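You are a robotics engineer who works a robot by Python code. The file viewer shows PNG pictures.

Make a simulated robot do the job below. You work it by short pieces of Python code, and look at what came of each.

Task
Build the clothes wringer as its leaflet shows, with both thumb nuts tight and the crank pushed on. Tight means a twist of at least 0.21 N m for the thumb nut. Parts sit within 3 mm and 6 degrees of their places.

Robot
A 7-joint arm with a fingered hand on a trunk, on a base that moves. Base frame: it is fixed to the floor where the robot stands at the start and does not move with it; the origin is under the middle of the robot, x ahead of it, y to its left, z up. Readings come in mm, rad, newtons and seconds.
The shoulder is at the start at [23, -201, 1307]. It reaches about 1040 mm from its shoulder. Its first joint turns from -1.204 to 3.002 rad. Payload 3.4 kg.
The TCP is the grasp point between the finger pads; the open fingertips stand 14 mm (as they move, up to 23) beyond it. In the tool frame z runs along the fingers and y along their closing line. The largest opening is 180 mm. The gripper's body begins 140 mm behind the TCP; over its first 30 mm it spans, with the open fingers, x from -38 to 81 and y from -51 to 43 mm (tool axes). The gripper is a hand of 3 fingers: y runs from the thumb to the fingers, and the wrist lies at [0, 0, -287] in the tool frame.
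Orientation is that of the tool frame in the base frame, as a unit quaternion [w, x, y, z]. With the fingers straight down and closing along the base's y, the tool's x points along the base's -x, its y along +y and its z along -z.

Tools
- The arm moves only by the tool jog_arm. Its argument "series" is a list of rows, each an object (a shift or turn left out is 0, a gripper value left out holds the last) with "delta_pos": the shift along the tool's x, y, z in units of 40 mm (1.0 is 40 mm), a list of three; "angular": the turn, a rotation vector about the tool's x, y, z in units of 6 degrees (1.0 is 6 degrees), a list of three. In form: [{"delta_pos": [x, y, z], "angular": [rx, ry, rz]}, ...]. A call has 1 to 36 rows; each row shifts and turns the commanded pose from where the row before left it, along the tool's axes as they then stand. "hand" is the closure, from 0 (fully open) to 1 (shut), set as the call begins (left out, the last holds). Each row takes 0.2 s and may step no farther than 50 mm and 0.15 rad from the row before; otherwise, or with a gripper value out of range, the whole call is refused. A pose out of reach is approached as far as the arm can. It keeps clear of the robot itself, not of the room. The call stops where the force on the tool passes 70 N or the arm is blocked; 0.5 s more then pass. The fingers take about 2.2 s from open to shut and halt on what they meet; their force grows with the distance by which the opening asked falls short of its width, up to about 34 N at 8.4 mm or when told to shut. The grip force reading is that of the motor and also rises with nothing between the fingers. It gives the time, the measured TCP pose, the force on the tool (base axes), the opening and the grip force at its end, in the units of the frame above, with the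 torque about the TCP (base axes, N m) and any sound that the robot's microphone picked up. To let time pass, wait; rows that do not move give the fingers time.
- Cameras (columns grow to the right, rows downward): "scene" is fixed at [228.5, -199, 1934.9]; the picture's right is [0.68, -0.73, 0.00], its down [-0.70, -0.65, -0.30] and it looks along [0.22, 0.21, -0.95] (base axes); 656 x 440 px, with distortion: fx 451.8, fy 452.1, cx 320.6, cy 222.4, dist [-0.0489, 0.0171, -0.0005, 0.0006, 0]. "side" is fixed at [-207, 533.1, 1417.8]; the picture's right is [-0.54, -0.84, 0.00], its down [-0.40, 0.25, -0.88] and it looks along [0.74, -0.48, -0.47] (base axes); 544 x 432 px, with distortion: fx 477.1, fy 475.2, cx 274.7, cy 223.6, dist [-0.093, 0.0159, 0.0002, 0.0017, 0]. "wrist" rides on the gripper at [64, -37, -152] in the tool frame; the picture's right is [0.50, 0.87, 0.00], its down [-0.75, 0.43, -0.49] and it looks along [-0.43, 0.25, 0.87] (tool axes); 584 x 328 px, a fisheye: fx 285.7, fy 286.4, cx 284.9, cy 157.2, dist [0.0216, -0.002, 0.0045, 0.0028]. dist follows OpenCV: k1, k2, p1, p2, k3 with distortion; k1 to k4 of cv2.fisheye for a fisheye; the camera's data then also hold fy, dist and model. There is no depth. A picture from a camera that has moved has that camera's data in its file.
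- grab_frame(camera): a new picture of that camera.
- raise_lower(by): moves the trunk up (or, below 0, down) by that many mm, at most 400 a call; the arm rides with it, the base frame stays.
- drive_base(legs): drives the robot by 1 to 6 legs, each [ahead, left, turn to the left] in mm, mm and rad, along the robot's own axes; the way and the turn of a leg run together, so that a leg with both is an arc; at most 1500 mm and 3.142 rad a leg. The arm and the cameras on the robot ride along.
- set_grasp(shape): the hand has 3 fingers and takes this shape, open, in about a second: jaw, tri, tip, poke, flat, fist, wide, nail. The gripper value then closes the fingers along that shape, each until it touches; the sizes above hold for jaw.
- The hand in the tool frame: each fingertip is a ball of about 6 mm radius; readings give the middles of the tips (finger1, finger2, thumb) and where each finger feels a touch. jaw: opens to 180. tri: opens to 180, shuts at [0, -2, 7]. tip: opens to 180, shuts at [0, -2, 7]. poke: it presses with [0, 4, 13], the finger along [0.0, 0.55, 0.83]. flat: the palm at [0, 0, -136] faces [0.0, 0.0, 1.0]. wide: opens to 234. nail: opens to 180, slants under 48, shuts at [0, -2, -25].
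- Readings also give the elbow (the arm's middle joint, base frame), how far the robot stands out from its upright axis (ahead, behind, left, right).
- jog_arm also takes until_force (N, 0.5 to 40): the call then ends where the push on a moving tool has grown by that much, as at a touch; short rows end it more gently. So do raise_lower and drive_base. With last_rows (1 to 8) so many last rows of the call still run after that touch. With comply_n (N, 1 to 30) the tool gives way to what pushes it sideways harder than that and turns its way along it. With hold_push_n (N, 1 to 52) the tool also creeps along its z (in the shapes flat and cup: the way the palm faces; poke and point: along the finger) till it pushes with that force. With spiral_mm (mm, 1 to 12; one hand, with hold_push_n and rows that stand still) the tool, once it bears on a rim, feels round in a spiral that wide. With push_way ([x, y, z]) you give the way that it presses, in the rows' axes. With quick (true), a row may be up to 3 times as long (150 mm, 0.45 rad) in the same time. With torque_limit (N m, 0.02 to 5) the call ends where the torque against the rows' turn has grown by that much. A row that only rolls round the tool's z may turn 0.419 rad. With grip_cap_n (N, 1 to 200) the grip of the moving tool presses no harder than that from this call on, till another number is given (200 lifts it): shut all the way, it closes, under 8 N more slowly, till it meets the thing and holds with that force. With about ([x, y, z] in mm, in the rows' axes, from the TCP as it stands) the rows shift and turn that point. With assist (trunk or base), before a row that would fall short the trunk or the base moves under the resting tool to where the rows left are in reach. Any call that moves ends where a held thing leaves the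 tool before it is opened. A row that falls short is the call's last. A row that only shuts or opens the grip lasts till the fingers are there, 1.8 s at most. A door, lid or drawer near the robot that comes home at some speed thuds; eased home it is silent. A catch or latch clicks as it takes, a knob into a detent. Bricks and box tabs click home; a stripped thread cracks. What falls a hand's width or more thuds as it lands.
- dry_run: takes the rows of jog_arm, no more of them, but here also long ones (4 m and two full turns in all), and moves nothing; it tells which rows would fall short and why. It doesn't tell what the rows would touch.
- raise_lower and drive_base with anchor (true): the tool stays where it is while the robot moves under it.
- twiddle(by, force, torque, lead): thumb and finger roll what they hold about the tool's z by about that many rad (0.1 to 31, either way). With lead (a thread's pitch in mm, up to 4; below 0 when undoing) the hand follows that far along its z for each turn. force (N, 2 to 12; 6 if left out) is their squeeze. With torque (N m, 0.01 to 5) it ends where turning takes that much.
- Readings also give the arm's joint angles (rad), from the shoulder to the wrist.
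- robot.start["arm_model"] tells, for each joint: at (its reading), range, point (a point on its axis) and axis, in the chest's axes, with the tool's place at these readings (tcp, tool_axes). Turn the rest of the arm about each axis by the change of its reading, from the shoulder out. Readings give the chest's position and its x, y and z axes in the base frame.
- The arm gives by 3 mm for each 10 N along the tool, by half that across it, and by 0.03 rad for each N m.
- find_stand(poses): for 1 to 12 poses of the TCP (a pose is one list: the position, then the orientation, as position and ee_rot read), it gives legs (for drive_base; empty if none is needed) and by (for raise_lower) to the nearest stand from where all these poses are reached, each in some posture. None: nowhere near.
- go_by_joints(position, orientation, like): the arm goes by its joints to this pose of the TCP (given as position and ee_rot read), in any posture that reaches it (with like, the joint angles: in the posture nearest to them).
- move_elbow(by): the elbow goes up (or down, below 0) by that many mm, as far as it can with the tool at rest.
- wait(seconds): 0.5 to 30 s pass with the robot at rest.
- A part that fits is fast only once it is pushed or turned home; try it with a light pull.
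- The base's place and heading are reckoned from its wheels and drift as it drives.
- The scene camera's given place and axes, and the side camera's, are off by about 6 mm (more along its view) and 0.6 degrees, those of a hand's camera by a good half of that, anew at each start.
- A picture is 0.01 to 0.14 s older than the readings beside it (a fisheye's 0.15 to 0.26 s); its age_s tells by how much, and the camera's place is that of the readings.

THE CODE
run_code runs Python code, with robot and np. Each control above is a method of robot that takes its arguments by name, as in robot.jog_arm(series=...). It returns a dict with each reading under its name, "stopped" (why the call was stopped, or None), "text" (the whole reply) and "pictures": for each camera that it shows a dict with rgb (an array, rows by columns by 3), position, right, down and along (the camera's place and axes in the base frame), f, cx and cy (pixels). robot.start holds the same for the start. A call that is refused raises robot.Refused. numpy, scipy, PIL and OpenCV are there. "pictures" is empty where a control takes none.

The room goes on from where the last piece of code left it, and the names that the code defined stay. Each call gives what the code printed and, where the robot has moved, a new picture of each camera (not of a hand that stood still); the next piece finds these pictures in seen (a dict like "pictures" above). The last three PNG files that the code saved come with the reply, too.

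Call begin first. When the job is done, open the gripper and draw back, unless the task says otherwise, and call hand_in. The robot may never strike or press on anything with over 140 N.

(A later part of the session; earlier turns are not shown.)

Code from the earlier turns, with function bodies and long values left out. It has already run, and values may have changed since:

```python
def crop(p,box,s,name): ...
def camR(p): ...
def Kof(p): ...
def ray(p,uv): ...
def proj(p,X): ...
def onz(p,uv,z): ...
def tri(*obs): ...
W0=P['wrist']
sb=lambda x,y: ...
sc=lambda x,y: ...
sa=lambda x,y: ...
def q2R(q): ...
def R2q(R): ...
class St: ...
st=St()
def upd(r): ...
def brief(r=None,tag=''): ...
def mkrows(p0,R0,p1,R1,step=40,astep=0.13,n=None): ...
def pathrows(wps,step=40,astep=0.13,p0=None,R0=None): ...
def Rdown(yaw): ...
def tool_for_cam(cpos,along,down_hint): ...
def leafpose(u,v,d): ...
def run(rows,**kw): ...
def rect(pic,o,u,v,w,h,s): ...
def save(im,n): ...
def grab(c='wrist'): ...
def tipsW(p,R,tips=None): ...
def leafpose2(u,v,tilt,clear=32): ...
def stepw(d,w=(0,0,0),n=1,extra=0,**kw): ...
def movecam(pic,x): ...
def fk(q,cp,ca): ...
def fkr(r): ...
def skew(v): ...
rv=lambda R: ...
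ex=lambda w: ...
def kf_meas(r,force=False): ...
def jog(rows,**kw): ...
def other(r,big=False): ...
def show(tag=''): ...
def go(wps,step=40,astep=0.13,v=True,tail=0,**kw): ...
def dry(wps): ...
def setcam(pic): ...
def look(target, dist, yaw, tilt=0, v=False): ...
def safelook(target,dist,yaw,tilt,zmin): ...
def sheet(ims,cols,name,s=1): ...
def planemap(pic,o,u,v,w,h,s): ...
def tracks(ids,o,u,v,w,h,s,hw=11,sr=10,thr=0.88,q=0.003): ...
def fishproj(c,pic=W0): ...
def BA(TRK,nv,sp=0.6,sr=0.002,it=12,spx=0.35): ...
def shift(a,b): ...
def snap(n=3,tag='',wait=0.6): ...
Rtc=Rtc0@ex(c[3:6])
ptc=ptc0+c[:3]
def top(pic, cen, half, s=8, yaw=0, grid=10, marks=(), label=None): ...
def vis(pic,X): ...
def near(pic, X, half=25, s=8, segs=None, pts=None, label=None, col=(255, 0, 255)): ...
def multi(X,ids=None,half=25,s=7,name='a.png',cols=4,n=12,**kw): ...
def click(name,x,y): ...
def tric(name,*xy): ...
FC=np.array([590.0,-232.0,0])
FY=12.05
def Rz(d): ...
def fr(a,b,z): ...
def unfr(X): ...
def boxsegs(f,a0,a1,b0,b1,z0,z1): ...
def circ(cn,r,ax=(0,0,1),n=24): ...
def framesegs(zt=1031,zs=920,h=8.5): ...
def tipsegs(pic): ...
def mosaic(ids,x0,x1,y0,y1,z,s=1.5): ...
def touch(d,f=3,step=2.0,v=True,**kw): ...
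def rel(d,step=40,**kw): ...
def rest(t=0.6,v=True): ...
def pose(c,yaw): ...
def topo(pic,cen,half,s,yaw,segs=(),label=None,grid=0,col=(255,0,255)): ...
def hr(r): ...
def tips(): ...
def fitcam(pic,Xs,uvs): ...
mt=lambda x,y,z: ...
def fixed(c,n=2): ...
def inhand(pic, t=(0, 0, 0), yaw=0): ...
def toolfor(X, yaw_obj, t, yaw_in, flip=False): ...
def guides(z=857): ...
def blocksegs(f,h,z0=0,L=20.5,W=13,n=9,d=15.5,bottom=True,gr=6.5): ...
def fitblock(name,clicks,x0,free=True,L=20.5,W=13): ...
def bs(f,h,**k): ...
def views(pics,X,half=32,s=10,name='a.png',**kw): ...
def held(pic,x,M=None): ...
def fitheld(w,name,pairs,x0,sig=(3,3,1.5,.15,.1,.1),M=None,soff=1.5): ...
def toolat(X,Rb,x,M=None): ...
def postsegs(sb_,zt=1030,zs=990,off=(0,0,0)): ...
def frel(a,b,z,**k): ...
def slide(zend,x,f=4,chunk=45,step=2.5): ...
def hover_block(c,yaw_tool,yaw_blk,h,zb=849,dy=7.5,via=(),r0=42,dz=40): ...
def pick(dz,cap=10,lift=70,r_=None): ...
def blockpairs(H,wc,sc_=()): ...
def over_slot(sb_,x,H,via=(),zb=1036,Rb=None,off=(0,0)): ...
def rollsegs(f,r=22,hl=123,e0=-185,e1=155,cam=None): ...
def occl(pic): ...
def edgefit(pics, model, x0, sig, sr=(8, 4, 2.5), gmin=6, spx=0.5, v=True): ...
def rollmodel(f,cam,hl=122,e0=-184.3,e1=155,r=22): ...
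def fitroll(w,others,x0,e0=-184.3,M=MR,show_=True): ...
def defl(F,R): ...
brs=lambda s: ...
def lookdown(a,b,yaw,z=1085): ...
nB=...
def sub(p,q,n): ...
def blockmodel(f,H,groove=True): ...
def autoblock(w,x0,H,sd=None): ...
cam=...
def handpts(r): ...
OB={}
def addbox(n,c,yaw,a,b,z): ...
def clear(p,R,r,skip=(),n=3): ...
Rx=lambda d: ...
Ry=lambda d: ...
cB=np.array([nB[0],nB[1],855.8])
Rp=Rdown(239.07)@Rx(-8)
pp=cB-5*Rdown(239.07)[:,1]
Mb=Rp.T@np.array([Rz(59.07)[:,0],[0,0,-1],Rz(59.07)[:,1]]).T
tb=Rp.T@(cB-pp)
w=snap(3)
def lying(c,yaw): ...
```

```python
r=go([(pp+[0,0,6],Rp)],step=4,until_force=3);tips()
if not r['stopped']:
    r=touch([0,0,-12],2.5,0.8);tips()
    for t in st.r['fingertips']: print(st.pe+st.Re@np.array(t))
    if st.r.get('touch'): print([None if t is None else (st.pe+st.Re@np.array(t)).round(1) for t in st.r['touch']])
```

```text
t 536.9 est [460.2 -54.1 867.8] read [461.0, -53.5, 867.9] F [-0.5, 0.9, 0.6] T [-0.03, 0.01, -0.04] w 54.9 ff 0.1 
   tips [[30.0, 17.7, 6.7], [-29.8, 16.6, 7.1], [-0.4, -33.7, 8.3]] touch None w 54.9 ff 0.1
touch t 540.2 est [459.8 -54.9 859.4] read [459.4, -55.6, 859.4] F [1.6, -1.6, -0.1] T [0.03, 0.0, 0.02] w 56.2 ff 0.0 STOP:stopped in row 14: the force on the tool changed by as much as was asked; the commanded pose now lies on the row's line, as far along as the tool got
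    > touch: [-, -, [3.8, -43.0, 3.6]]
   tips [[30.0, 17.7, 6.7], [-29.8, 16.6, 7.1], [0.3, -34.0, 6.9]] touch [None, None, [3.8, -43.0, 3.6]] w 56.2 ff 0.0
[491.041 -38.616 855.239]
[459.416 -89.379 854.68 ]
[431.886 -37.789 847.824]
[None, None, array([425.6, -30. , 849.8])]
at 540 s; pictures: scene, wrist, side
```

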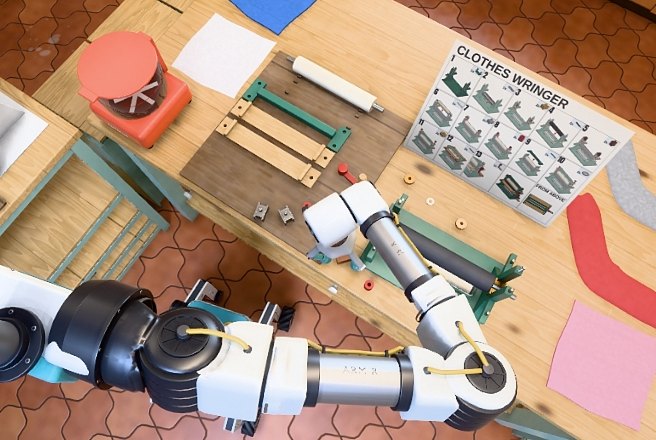

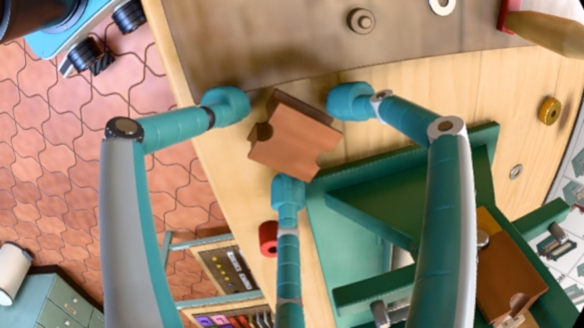

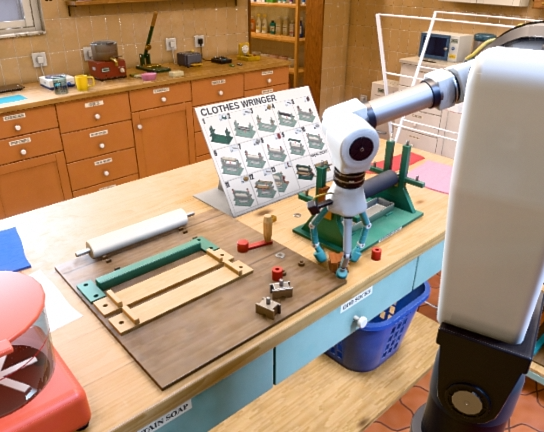

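```python
rel([0.5,0.5,0.8]);jog([{}],hand=1,grip_cap_n=9);rest();tips()
w0=snap(2)
rel([0,0,12],step=3);tips()
w=snap(2)
views([w0,w,fixed('side')],cB,half=42,s=5.5)
```

```text
t 540.9 est [460.3 -54.8 860.1] read [460.4, -55.6, 860.0] F [0.0, -1.1, 0.6] T [0.05, 0.06, 0.05] w 55.6 ff 0.0 
    > touch: [-, -, [4.2, -42.8, 5.9]]
rest t 543.2 est [460.5 -54.8 860.1] read [461.0, -54.8, 860.1] F [-1.2, -0.4, -0.8] T [0.04, 0.01, 0.01] w 16.7 ff 9.5 
    > touch: [[17.2, 11.9, 5.8], [-16.1, 10.0, 4.9], [-1.0, 0.7, 6.7]]
   tips [[21.1, 10.3, 5.8], [-17.8, 8.6, 7.0], [-0.7, -2.0, 5.8]] touch [[17.2, 11.9, 5.8], [-16.1, 10.0, 4.9], [-1.0, 0.7, 6.7]] w 16.7 ff 9.5
 t 545.1 est [460.4 -54.8 872.1] read [460.2, -54.5, 872.0] F [0.2, 0.4, -0.2] T [0.02, 0.02, -0.01] w 16.9 ff 8.7 
    > touch: [[17.0, 10.7, 4.8], [-14.6, 10.2, 4.5], [-0.7, 0.9, 5.4]]
   tips [[21.1, 10.3, 5.8], [-18.1, 8.7, 7.0], [0.9, -2.7, 6.0]] touch [[17.0, 10.7, 4.8], [-14.6, 10.2, 4.5], [-0.7, 0.9, 5.4]] w 16.9 ff 8.7
at 546 s; pictures: scene, wrist, side, a.png
```

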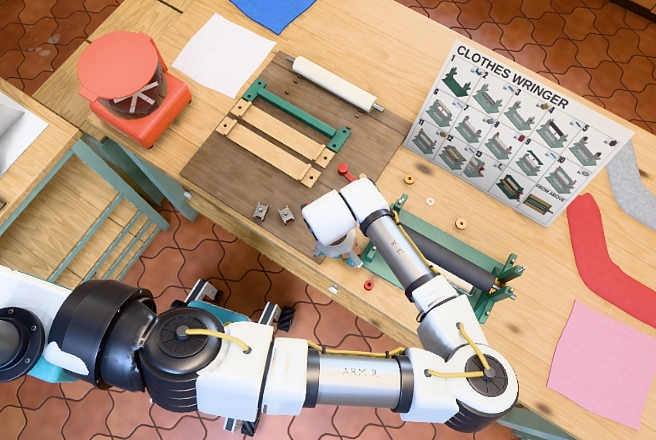

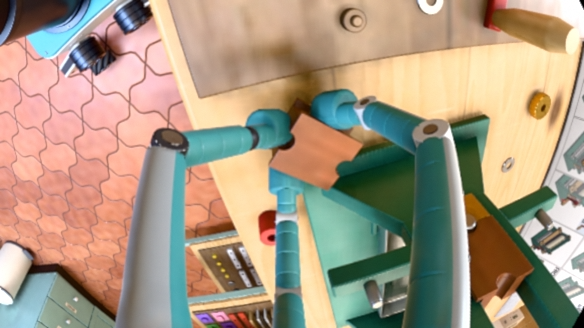

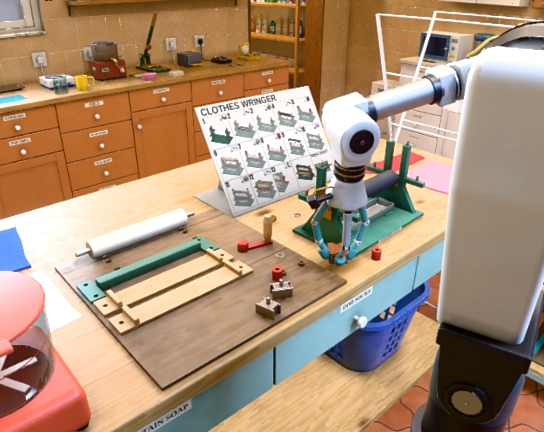

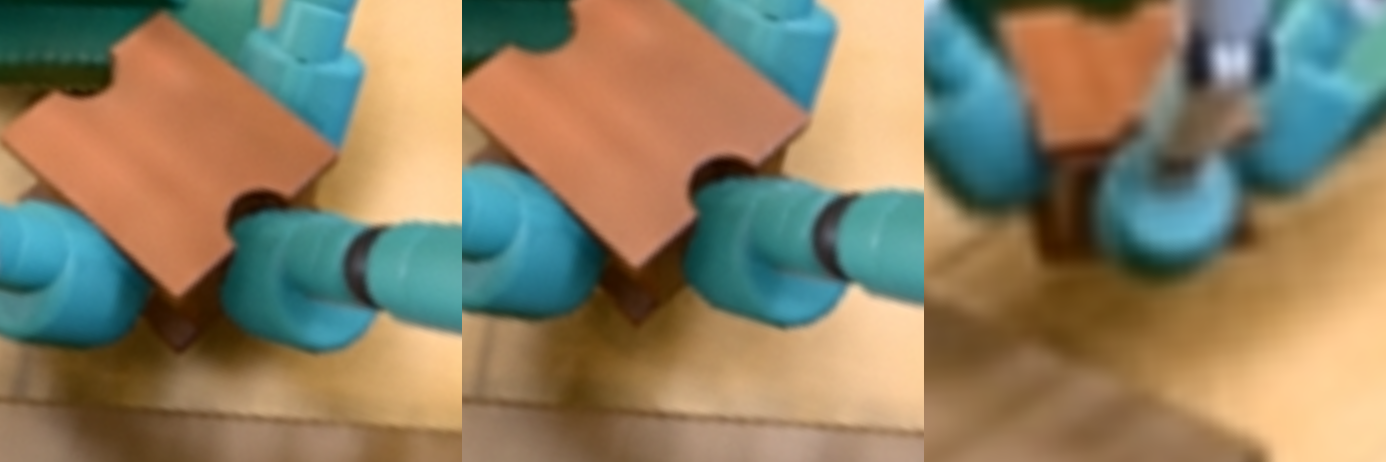

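```python
rel([-10,12,15],step=6,until_force=4,v=False);rel([-15,30,90],step=20,until_force=5);tips()
w=snap(3)
xl=np.array([0,17,6.6+2.4,0,0,0.]) ; 
def heldc(pic,x):
    f=held(pic,x,Mb);return lambda a,b,z:f(a,b,z-22.3)
g=heldc(w,xl);views([w,fixed('side',3)],g(0,0,22),half=40,s=9,segs=bs(g,44.6)+bs(g,0)[:1])
```

```text
t 551.6 est [435.4 -12.4 977.5] read [434.9, -11.9, 977.7] F [0.2, 0.5, -1.1] T [-0.02, -0.03, -0.03] w 16.7 ff 8.8 
    > touch: [[16.4, 11.3, 5.4], [-15.2, 10.1, 4.8], [-1.0, 1.2, 5.9]]
   tips [[21.1, 10.3, 5.8], [-18.1, 8.7, 7.0], [-0.5, -3.4, 5.9]] touch [[16.4, 11.3, 5.4], [-15.2, 10.1, 4.8], [-1.0, 1.2, 5.9]] w 16.7 ff 8.8
at 552 s; pictures: scene, wrist, side, a.png
```

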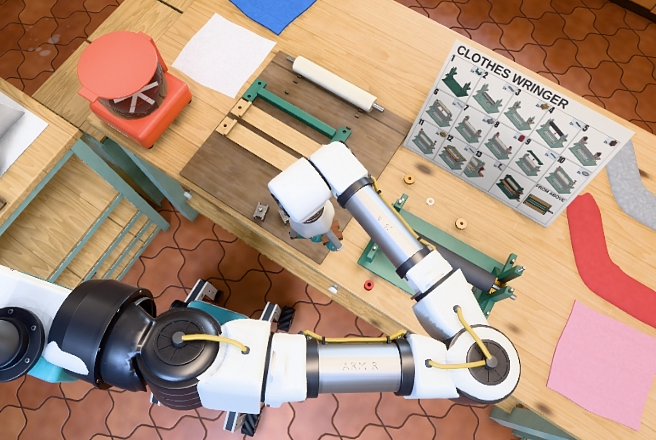

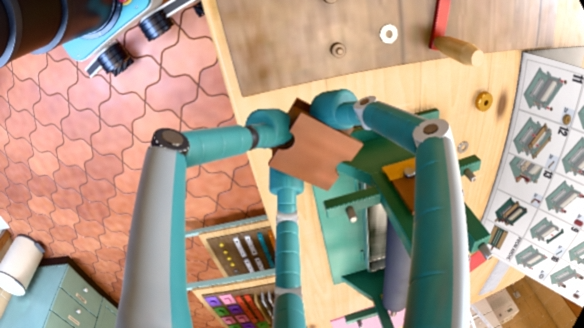

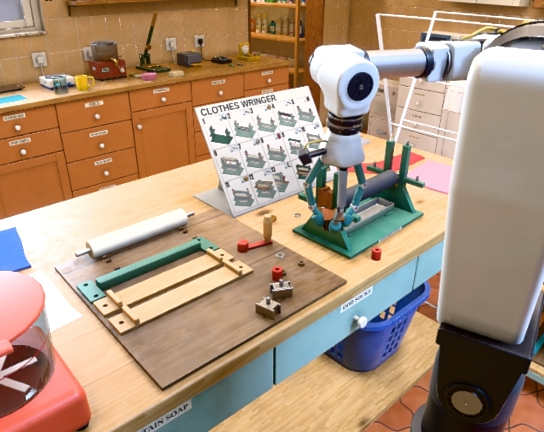

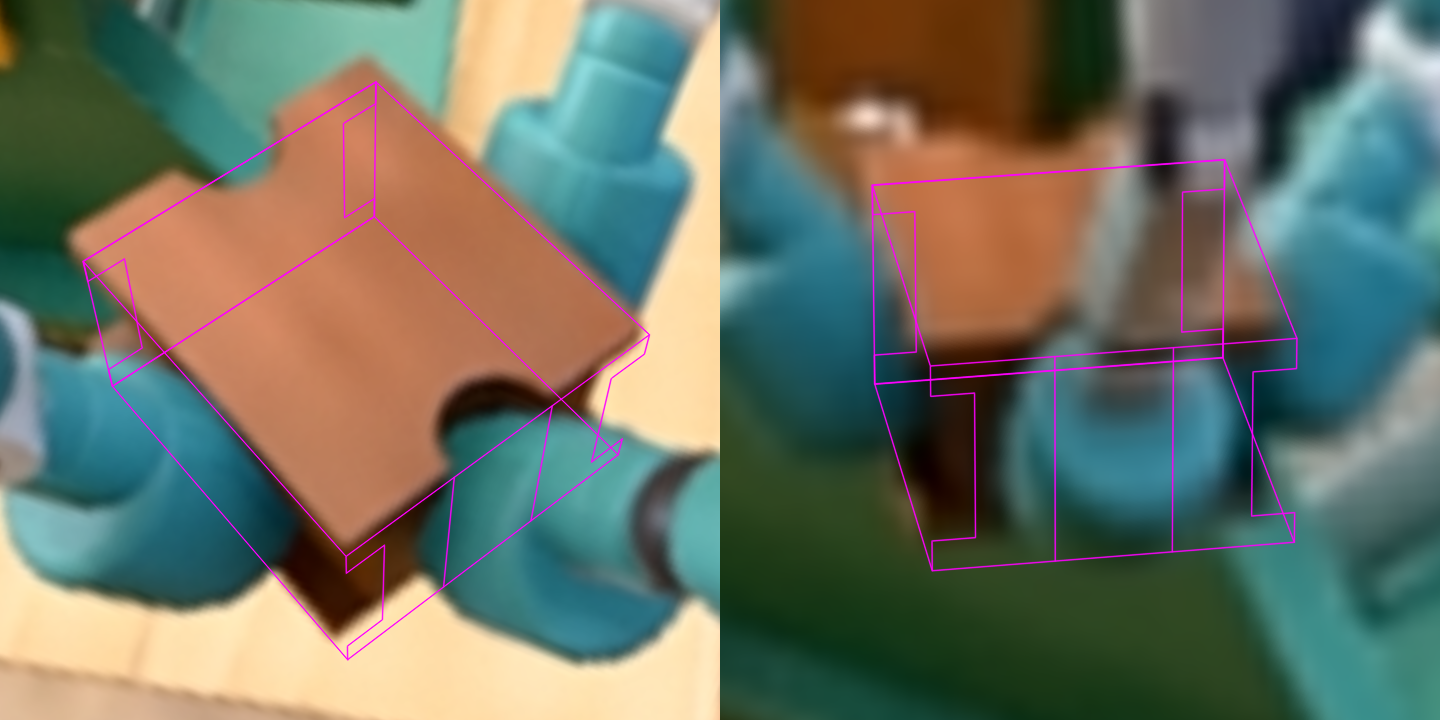

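```python
xl=np.array([0,18,7.5,0,0,0.])
Rq=Rdown(150)@Rx(75);pq=np.array([425,345,849+23.5])-Rq@xl[:3];print(pq,clear(pq,Rq,33,skip=('table',)))
wps=[([420,250,990],Rdown(150)),(pq+[0,0,100],Rdown(150)@Rx(40))]
print(dry(wps+[(pq+[0,0,70],Rq),(pq,Rq)]))
go(wps,step=30);print(st.r['elbow'],st.r['joint angles']);tips()
go([(pq+[0,0,70],Rq)]);print(st.r['elbow'],st.r['joint angles']);tips()
w=snap(2);g=heldc(w,xl);views([w,fixed('side',3)],g(0,0,22),half=60,s=6,segs=bs(g,44.6)+bs(g,0)[:1])
```

```text
[423.707 342.761 891.828] [(19.1, 'mat', 0), (20.8, 'greyA', 97), (70.1, 'greyB', 94)]
every row is in reach
fingertips at the last pose, as now bent (base frame): [[442.0, 336.0, 879.0], [410.0, 356.0, 881.0], [427.0, 349.0, 893.0]]
 t 556.3 est [423.9 343.3 992.4] read [423.8, 343.7, 992.5] F [-0.3, 0.8, -0.1] T [0.02, 0.03, -0.05] w 15.9 ff 9.7 
    > touch: [[16.3, 10.9, 5.6], [-15.1, 10.2, 4.8], [-0.6, 0.9, 6.3]]
[470.0, -142.0, 1181.4] [1.124, 0.712, -1.272, 2.258, -2.381, 1.312, 0.88]
   tips [[21.1, 10.3, 5.8], [-17.7, 10.0, 6.7], [-0.2, -2.8, 6.0]] touch [[16.3, 10.9, 5.6], [-15.1, 10.2, 4.8], [-0.6, 0.9, 6.3]] w 15.9 ff 9.7
 t 560.4 est [423.  342.7 961.4] read [422.1, 342.6, 961.0] F [-0.1, -0.2, -0.5] T [-0.01, -0.01, -0.02] w 16.1 ff 9.4 
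    > touch: [[15.8, 11.5, 5.5], [-15.7, 9.8, 5.0], [-1.6, 2.1, 6.0]]
[89.3, -185.3, 949.0] [-0.286, 0.295, -0.246, 2.208, -2.532, 0.571, -0.405]
   tips [[21.1, 10.3, 5.8], [-17.7, 10.0, 6.7], [-0.2, -2.8, 6.0]] touch [[15.8, 11.5, 5.5], [-15.7, 9.8, 5.0], [-1.6, 2.1, 6.0]] w 16.1 ff 9.4
at 561 s; pictures: scene, wrist, side, a.png
```

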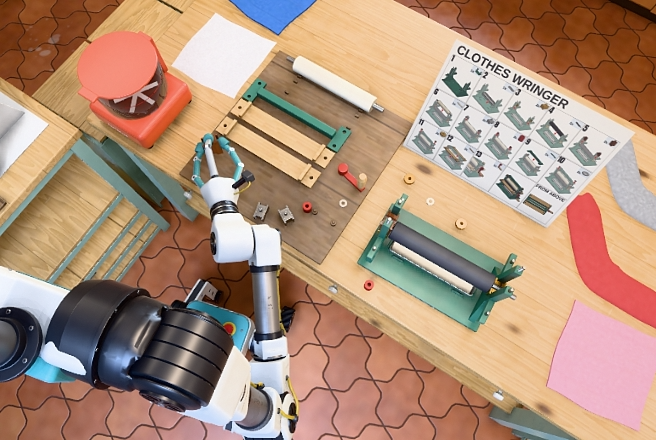

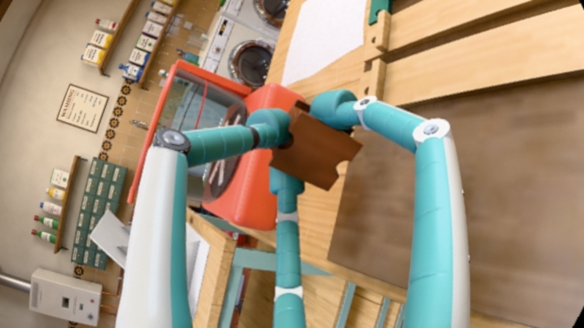

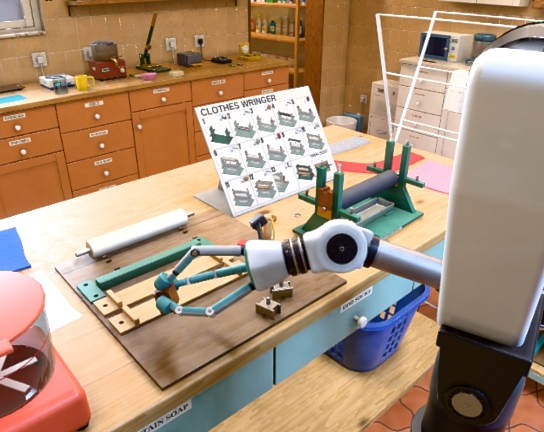

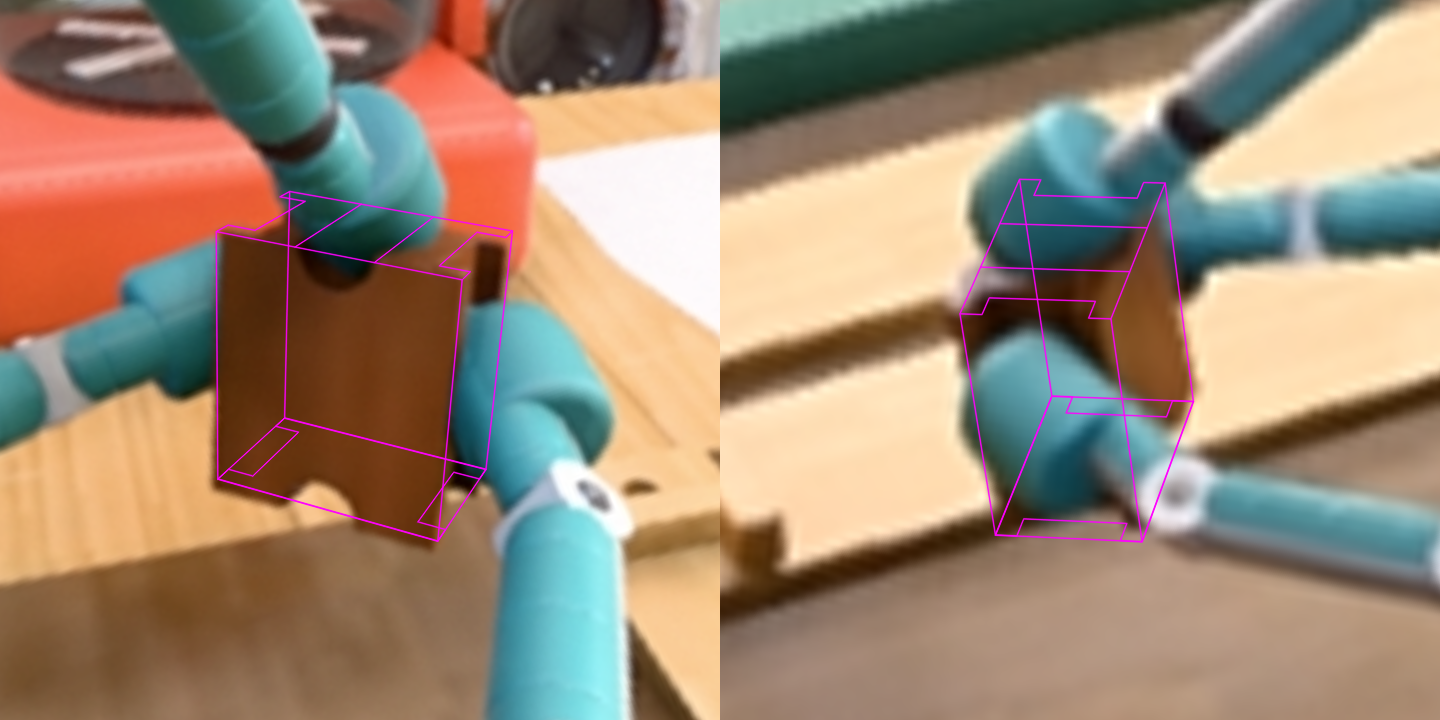

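```python
go([(pq+[0,0,10],Rq)],step=10,until_force=4);print(st.r['elbow'])
r=touch([0,0,-14],2.5,0.8);tips();print(st.r['elbow'])
if r['stopped']:
    jog([{}],hand=hr(36));rest();tips()
w=snap(2);g=heldc(w,xl);views([w,fixed('side',3)],g(0,0,22),half=60,s=6,segs=bs(g,44.6)+bs(g,0)[:1])
```

```text
t 564.1 est [423.5 342.3 901.7] read [423.1, 341.3, 901.4] F [0.1, 0.9, -0.1] T [0.0, 0.02, 0.01] w 15.0 ff 9.0 
    > touch: [[15.6, 10.9, 5.1], [-14.9, 9.8, 4.7], [-0.1, 1.9, 5.4]]
[100.8, -205.2, 957.7]
touch t 567.5 est [423.6 341.4 892.2] read [423.7, 340.7, 892.2] F [-0.1, -0.1, 1.3] T [0.02, 0.03, 0.0] w 16.7 ff 9.3 STOP:stopped in row 15: the force on the tool changed by as much as was asked; the commanded pose now lies on the row's line, as far along as the tool got
    > touch: [[16.6, 10.7, 4.6], [-14.9, 8.5, 5.3], [-0.5, 1.3, 5.6]]
   tips [[21.1, 10.3, 5.8], [-18.1, 9.4, 5.9], [-0.2, -3.6, 5.8]] touch [[16.6, 10.7, 4.6], [-14.9, 8.5, 5.3], [-0.5, 1.3, 5.6]] w 16.7 ff 9.3
[101.6, -207.9, 959.3]
rest t 570.1 est [423.6 341.4 892.2] read [424.0, 340.8, 892.2] F [-0.6, 0.0, -0.4] T [-0.01, 0.01, 0.01] w 60.5 ff 0.0 
   tips [[31.9, 19.3, 6.9], [-32.1, 17.8, 7.0], [-0.2, -35.5, 7.2]] touch None w 60.5 ff 0.0
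at 571 s; pictures: scene, wrist, side, a.png
```

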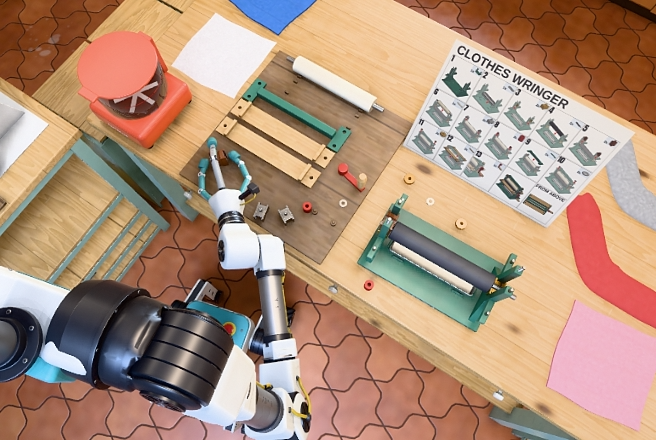

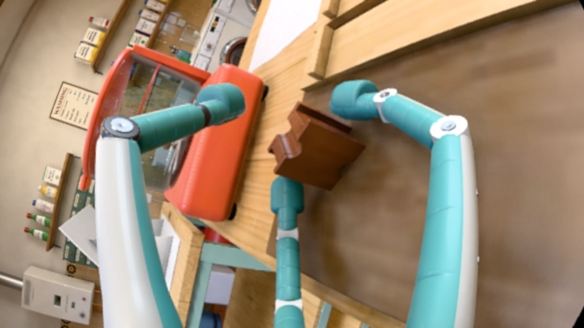

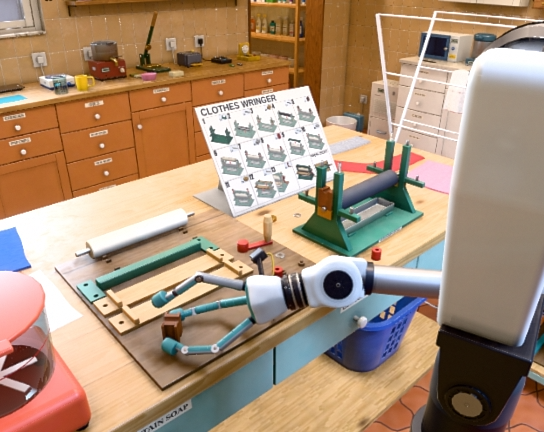

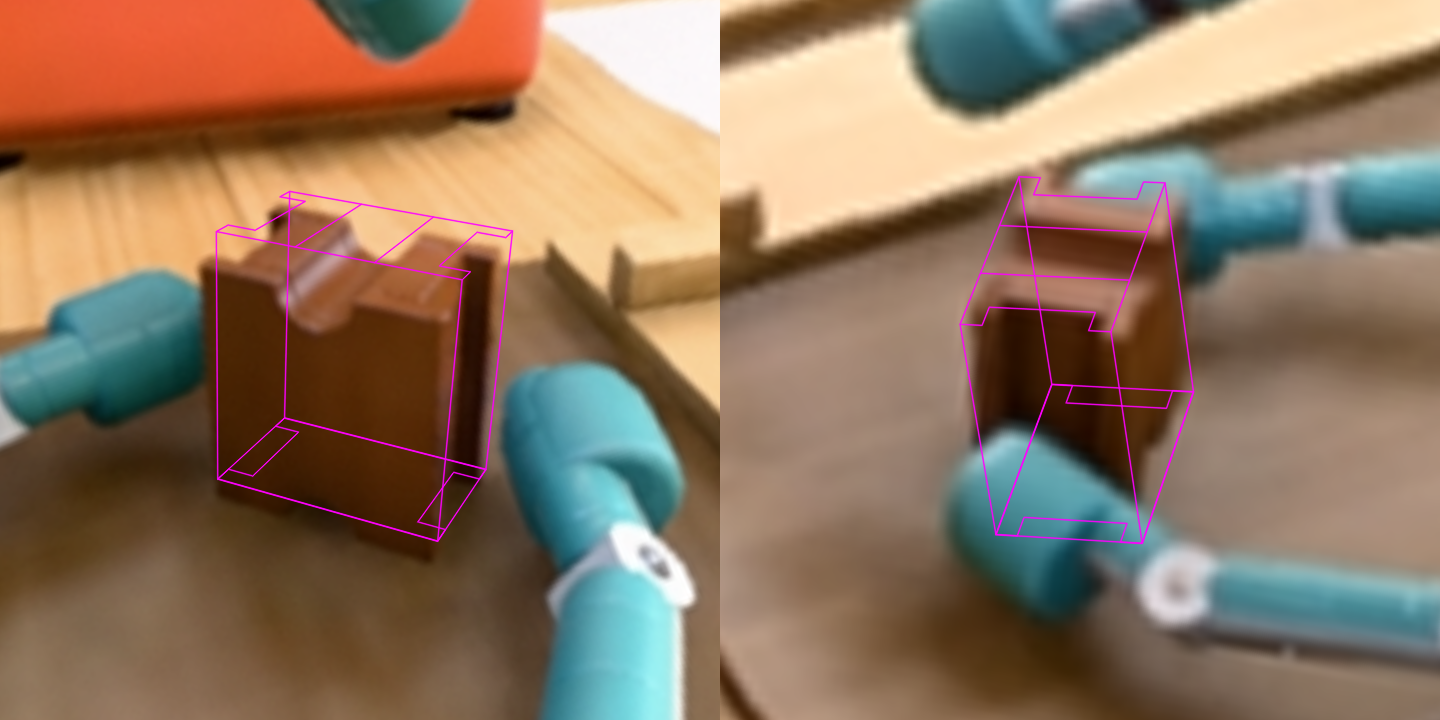

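```python
rel([0,0,80],step=10,until_force=4);print(st.r['elbow'])
for th,dz in ((60,110),(45,120),(25,120),(0,110)):
    go([(pq+[0,-10,dz],Rdown(150)@Rx(th))],v=False);print(th,st.r['elbow'],st.r['joint angles'],st.r['stopped'])
c=np.array([423.5,343.5,0]);R=Rdown(150);p=c+6.3*R[:,1]+[0,0,893.6-4+35]
go([(p,R)],hand=hr(42),step=20);w=snap(3)
views([w],c+[0,0,880],half=36,s=10,segs=bs(pose(c+[0,0,849],-30),44.6))
```

```text
t 574.4 est [423.4 341.5 971.4] read [423.2, 341.5, 970.6] F [0.8, -1.1, -0.5] T [0.0, -0.03, 0.01] w 60.5 ff 0.1 
[84.4, -179.0, 946.6]
60 [123.9, -111.3, 931.8] [-0.112, 0.147, -0.154, 2.412, -2.679, 1.25, -0.271] None
45 [222.2, -50.6, 940.7] [0.192, 0.117, -0.234, 2.393, -2.751, 1.751, -0.103] None
25 [379.3, -32.5, 1031.2] [0.661, 0.284, -0.555, 2.143, -2.482, 2.014, 0.323] None
0 [459.1, 9.5, 1152.4] [1.093, 0.302, -0.976, 1.684, -2.033, 2.016, 0.532] None
 t 580.9 est [420.8 338.3 924.9] read [422.2, 339.0, 926.1] F [0.2, 0.2, -0.2] T [0.0, -0.03, 0.02] w 72.0 ff 0.1
at 582 s; pictures: scene, wrist, side, a.png
```

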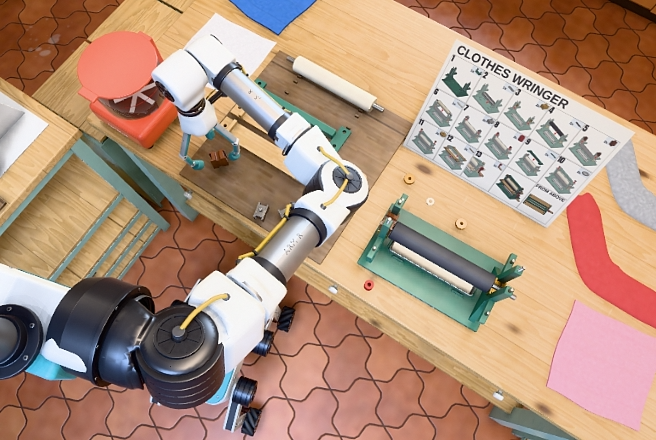

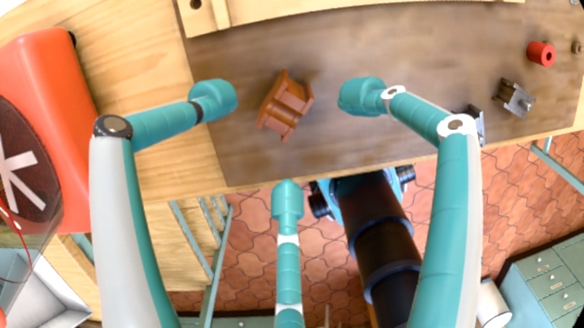

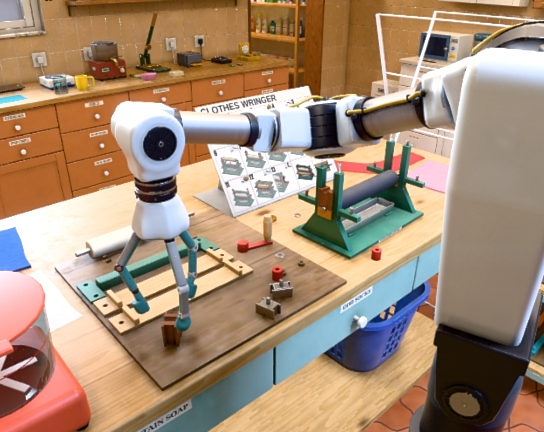

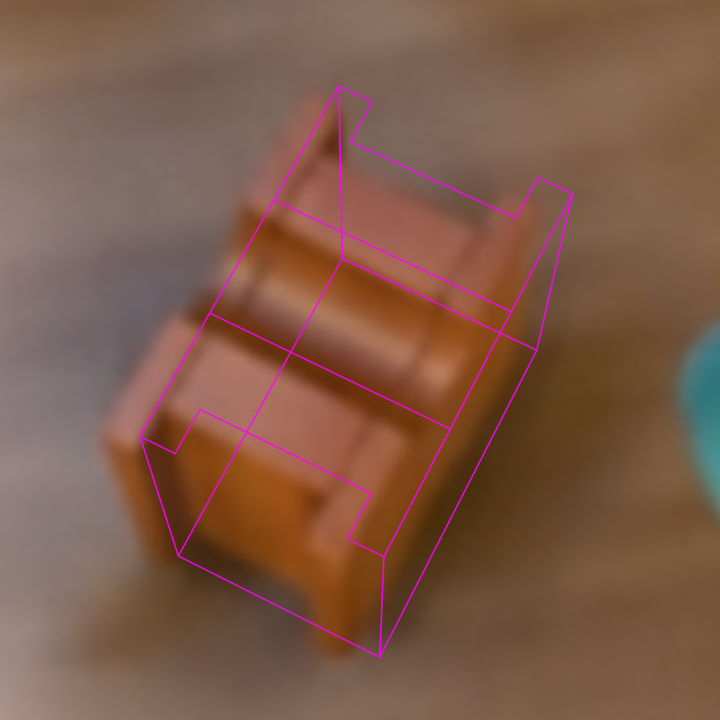

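```python
def standfit(w,c0,yaw0,H,zb=849,sr=(4,2.5,1.5)):
    # yaw0: heading of the block's a axis (same as tool x)
    x=edgefit([w],lambda x,p:blockmodel(pose([x[0],x[1],zb+x[3]],x[2]),H),[c0[0],c0[1],yaw0,0],[3,3,5,0.6],sr=sr,gmin=2.5,spx=0.3)
    print('block',x.round(2));views([w],[x[0],x[1],zb+H*.65],half=36,s=10,segs=bs(pose([x[0],x[1],zb+x[3]],x[2]),H));return x
x=standfit(w,c+R@[2.2,2.6,0],-30,44.6)
def straddle(x,H,zb=849,dy=6.3,depth=4.3):
    R=Rdown(x[2]+180);p=np.array([x[0],x[1],zb+H-depth])+dy*R[:,1]
    go([(p+[0,0,20],R)],step=10,v=False);r=go([(p,R)],step=5,until_force=4)
    if r['stopped']: return
    jog([{}],hand=hr(28),grip_cap_n=10);w=snap(3)
    x=standfit(w,x,x[2],H,zb,sr=(3,2,1.5));t=st.Re.T@(np.array([x[0],x[1],zb+x[3]])-st.pe);print('in tool',t.round(2),'yaw err',x[2]-np.degrees(np.arctan2(st.Re[1,0],st.Re[0,0])));return t
t=straddle(x,44.6)
```

```text
n [54] med px 0.04
block [423.68 340.26 -31.44  -0.07]
 t 584.0 est [420.4 335.  889.3] read [420.2, 335.3, 889.2] F [0.2, 0.6, 0.7] T [0.0, -0.04, 0.0] w 72.0 ff 0.0 
n [50] med px 0.19
block [424.18 340.38 -31.17   0.07]
in tool [ 0.44 -6.61 40.21] yaw err 0.26561115762128296
at 586 s; pictures: scene, wrist, side, a.png
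```

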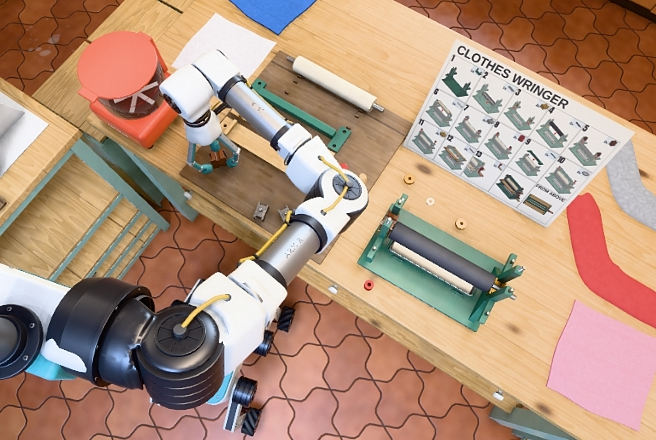

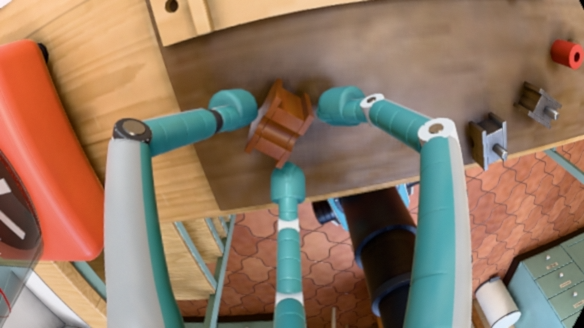

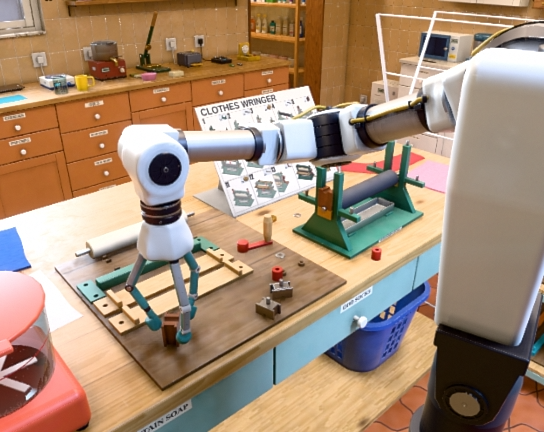

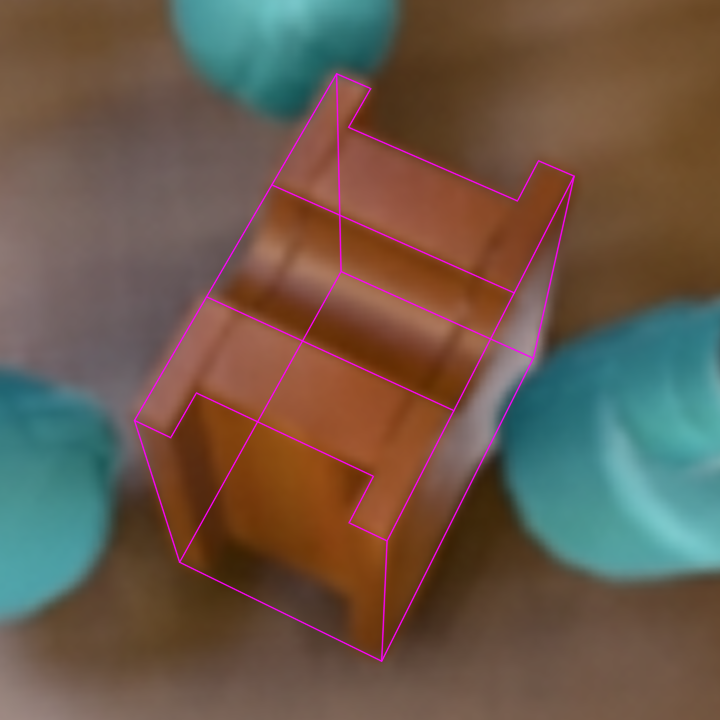

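```python
def closeblock(t,H):
    rel(st.Re@[t[0],t[1]+6.3,0],v=False);jog([{}],hand=1,grip_cap_n=10);rest(v=False);tips()
    rel([0,0,10],step=4,v=False);rel([0,0,60],step=20,v=False);tips()
    w=snap(4);return w,autoblock(w,[0,-6.3,t[2]-0.8,-0.03,0,0],H,fixed('side',3))
w,xin=closeblock(t,44.6)
```

```text
tips [[9.3, 10.3, 5.0], [-9.1, 9.6, 5.1], [0.7, -22.9, 6.6]] touch [[8.4, 6.1, 5.6], [-10.0, 5.9, 4.3], [0.5, -18.4, 6.7]] w 29.5 ff 10.0
   tips [[8.1, 9.6, 5.3], [-8.0, 10.5, 4.0], [0.5, -23.5, 6.6]] touch [[8.6, 5.8, 4.8], [-7.5, 5.7, 5.7], [0.1, -19.4, 7.0]] w 29.7 ff 10.5
n [45] med px 0.13
t [-0.87 -3.78 39.54] deg [-5.7 -0.9 -1.1]
at 591 s; pictures: scene, wrist, side, a.png
```

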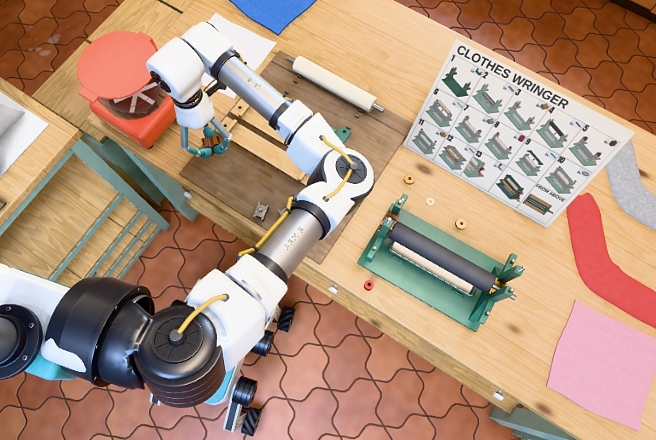

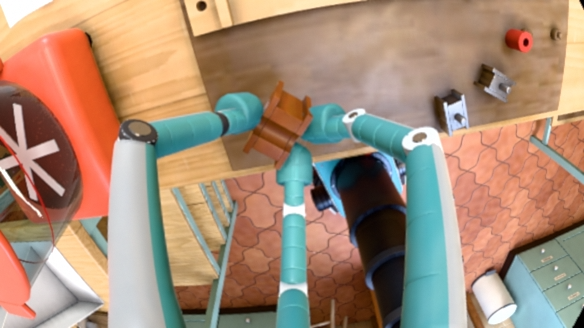

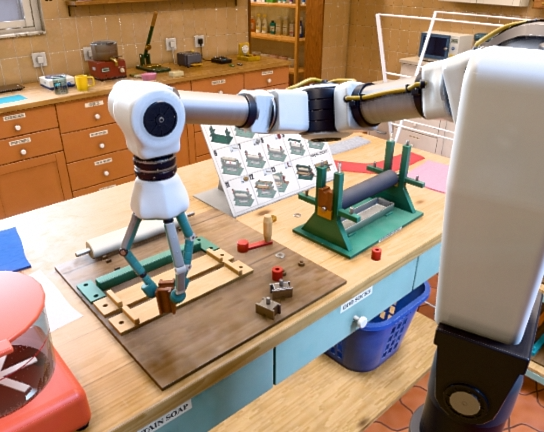

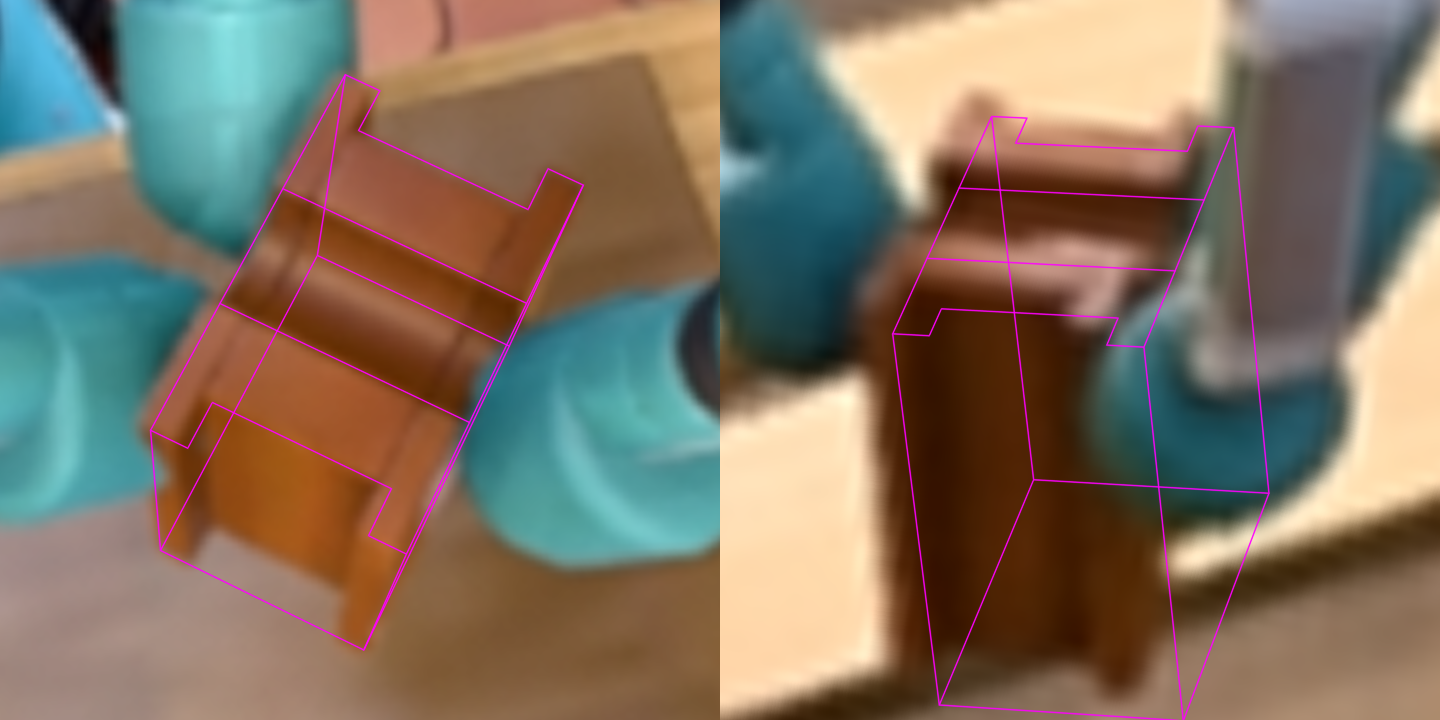

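```python
xin=fitheld(w,'a.png',blockpairs(44.6,[(341,72),(583,185),(137,430),(396,553),(206,403),(382,484),(357,131),(527,209),(366,655),(337,640),(190,564),(210,526)]),[0,-5,39.4,-0.06,0,0],sig=(3,3,0.7,.15,.1,.1))
w=over_slot(-1,xin,44.6,via=[([450,250,1020],Rdown(170)),([500,100,1135],Rdown(190))],zb=1034)
g=held(w,xin);print(unfr(g(0,0,0)),unfr(g(0,0,44)))
views([w,fixed('side',3)],fr(0,-138,1045),half=45,s=8,segs=bs(g,44.6)[:1]+bs(g,44.6)[3:]+postsegs(-1))
```

```text
t [-0.57 -4.52 38.81] deg [-4.4 -1.1 -0.2] off [0. 0.] +- [0.29 0.24 0.61] [0.3 0.3 0.3] res px [0.4 0.2 0.8 0.2 0.5 0.7 0.3 0.2 0.3 0.5 0.4 0.5]
every row is in reach
 t 595.6 est [ 620.1 -373.6 1124.9] read [620.0, -373.4, 1124.7] F [-0.4, -0.5, -0.6] T [0.03, -0.03, -0.01] w 28.7 ff 10.4 
    > touch: [[7.0, 6.7, 4.7], [-7.7, 5.8, 4.4], [-0.6, -19.9, 6.8]]
 t 598.5 est [ 620.4 -374.1 1073.1] read [621.0, -373.8, 1074.6] F [0.1, 0.3, 0.1] T [0.01, -0.02, -0.03] w 28.6 ff 9.9 
    > touch: [[6.4, 6.0, 5.3], [-8.8, 6.0, 4.5], [-1.0, -20.7, 6.6]]
[   0.065 -137.505 1034.654] [   0.123 -137.519 1078.654]
at 599 s; pictures: scene, wrist, side, a.png
```

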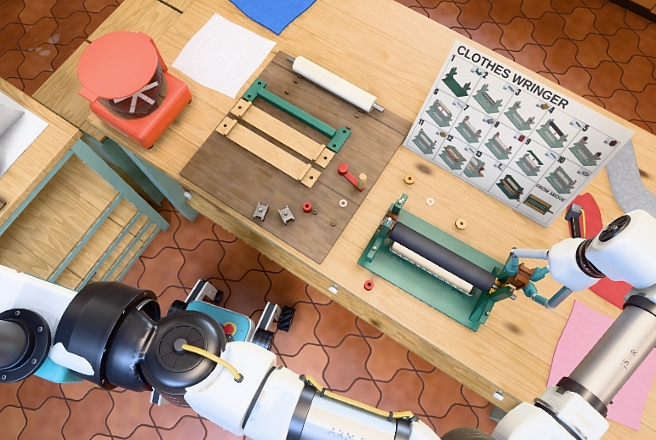

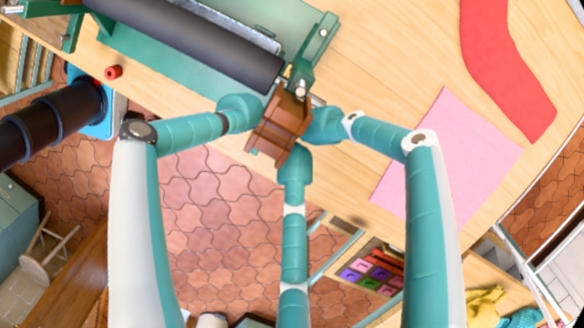

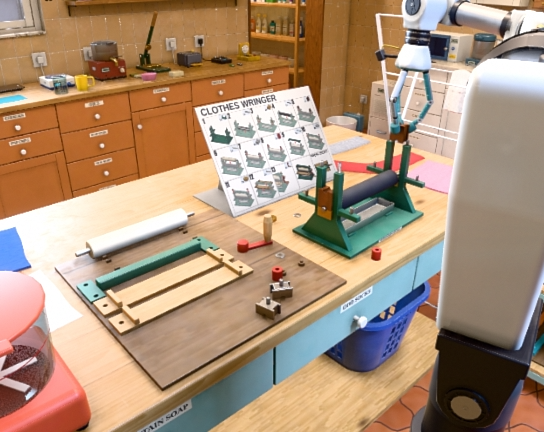

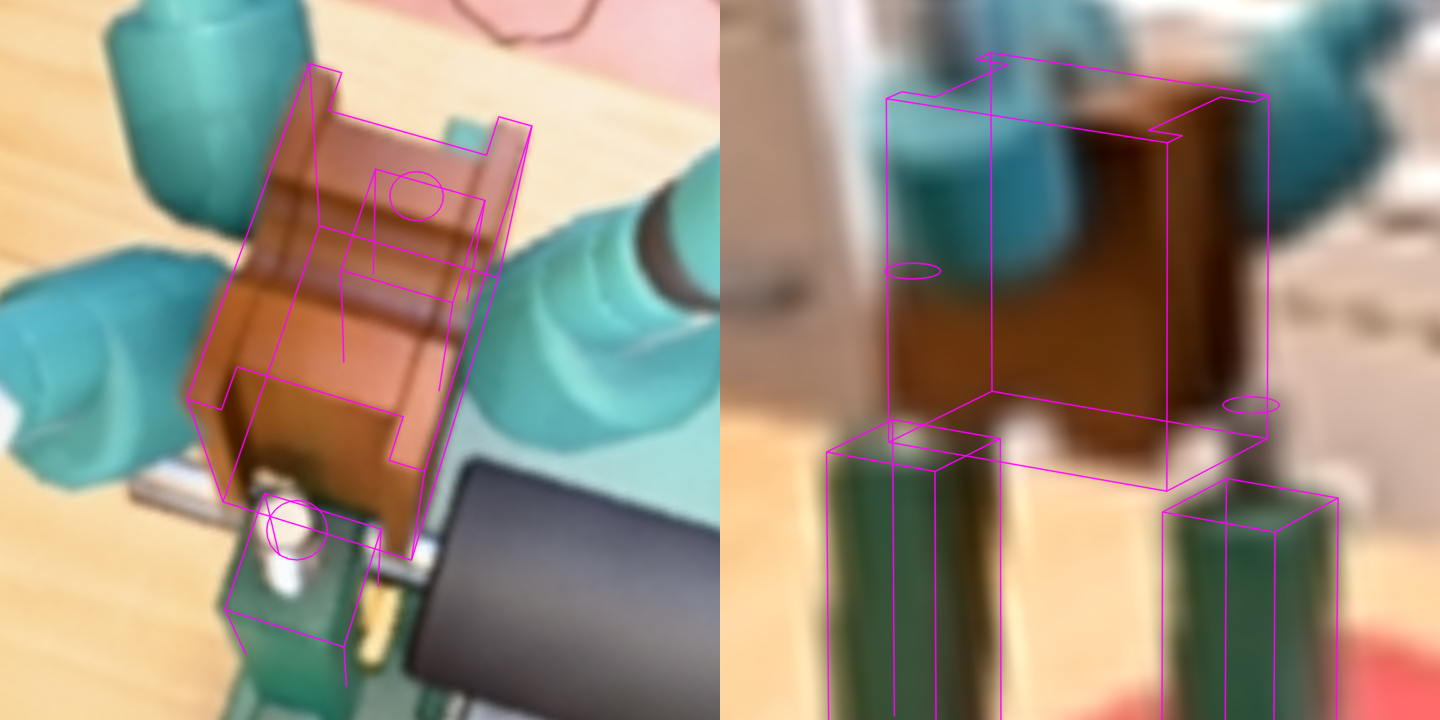

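```python
import inspect
frel(-0.2,-1.0,0)
touch([0,0,-16],2.5,1.0)
print(unfr(st.pe+st.Re@xin[:3]))
w=snap(3);g=held(w,xin)
views([w,fixed('side',3)],fr(0,-138,1030),half=45,s=8,segs=bs(g,44.6)[:1]+postsegs(-1))
```

```text
t 599.9 est [ 620.2 -374.7 1073. ] read [620.0, -374.2, 1072.9] F [-1.1, 0.1, -0.9] T [0.02, -0.02, -0.01] w 28.7 ff 9.1 
    > touch: [[7.7, 6.2, 5.3], [-8.3, 6.5, 5.6], [-0.5, -20.4, 6.7]]
touch t 603.3 est [ 620.4 -374.9 1057. ] read [621.6, -376.1, 1057.0] F [0.2, 0.3, -1.3] T [-0.02, 0.03, 0.0] w 28.7 ff 10.3 
    > touch: [[7.9, 6.2, 4.7], [-8.1, 6.4, 5.6], [-0.2, -19.8, 7.0]]
[   0.065 -138.692 1018.633]
at 604 s; pictures: scene, wrist, side, a.png
```

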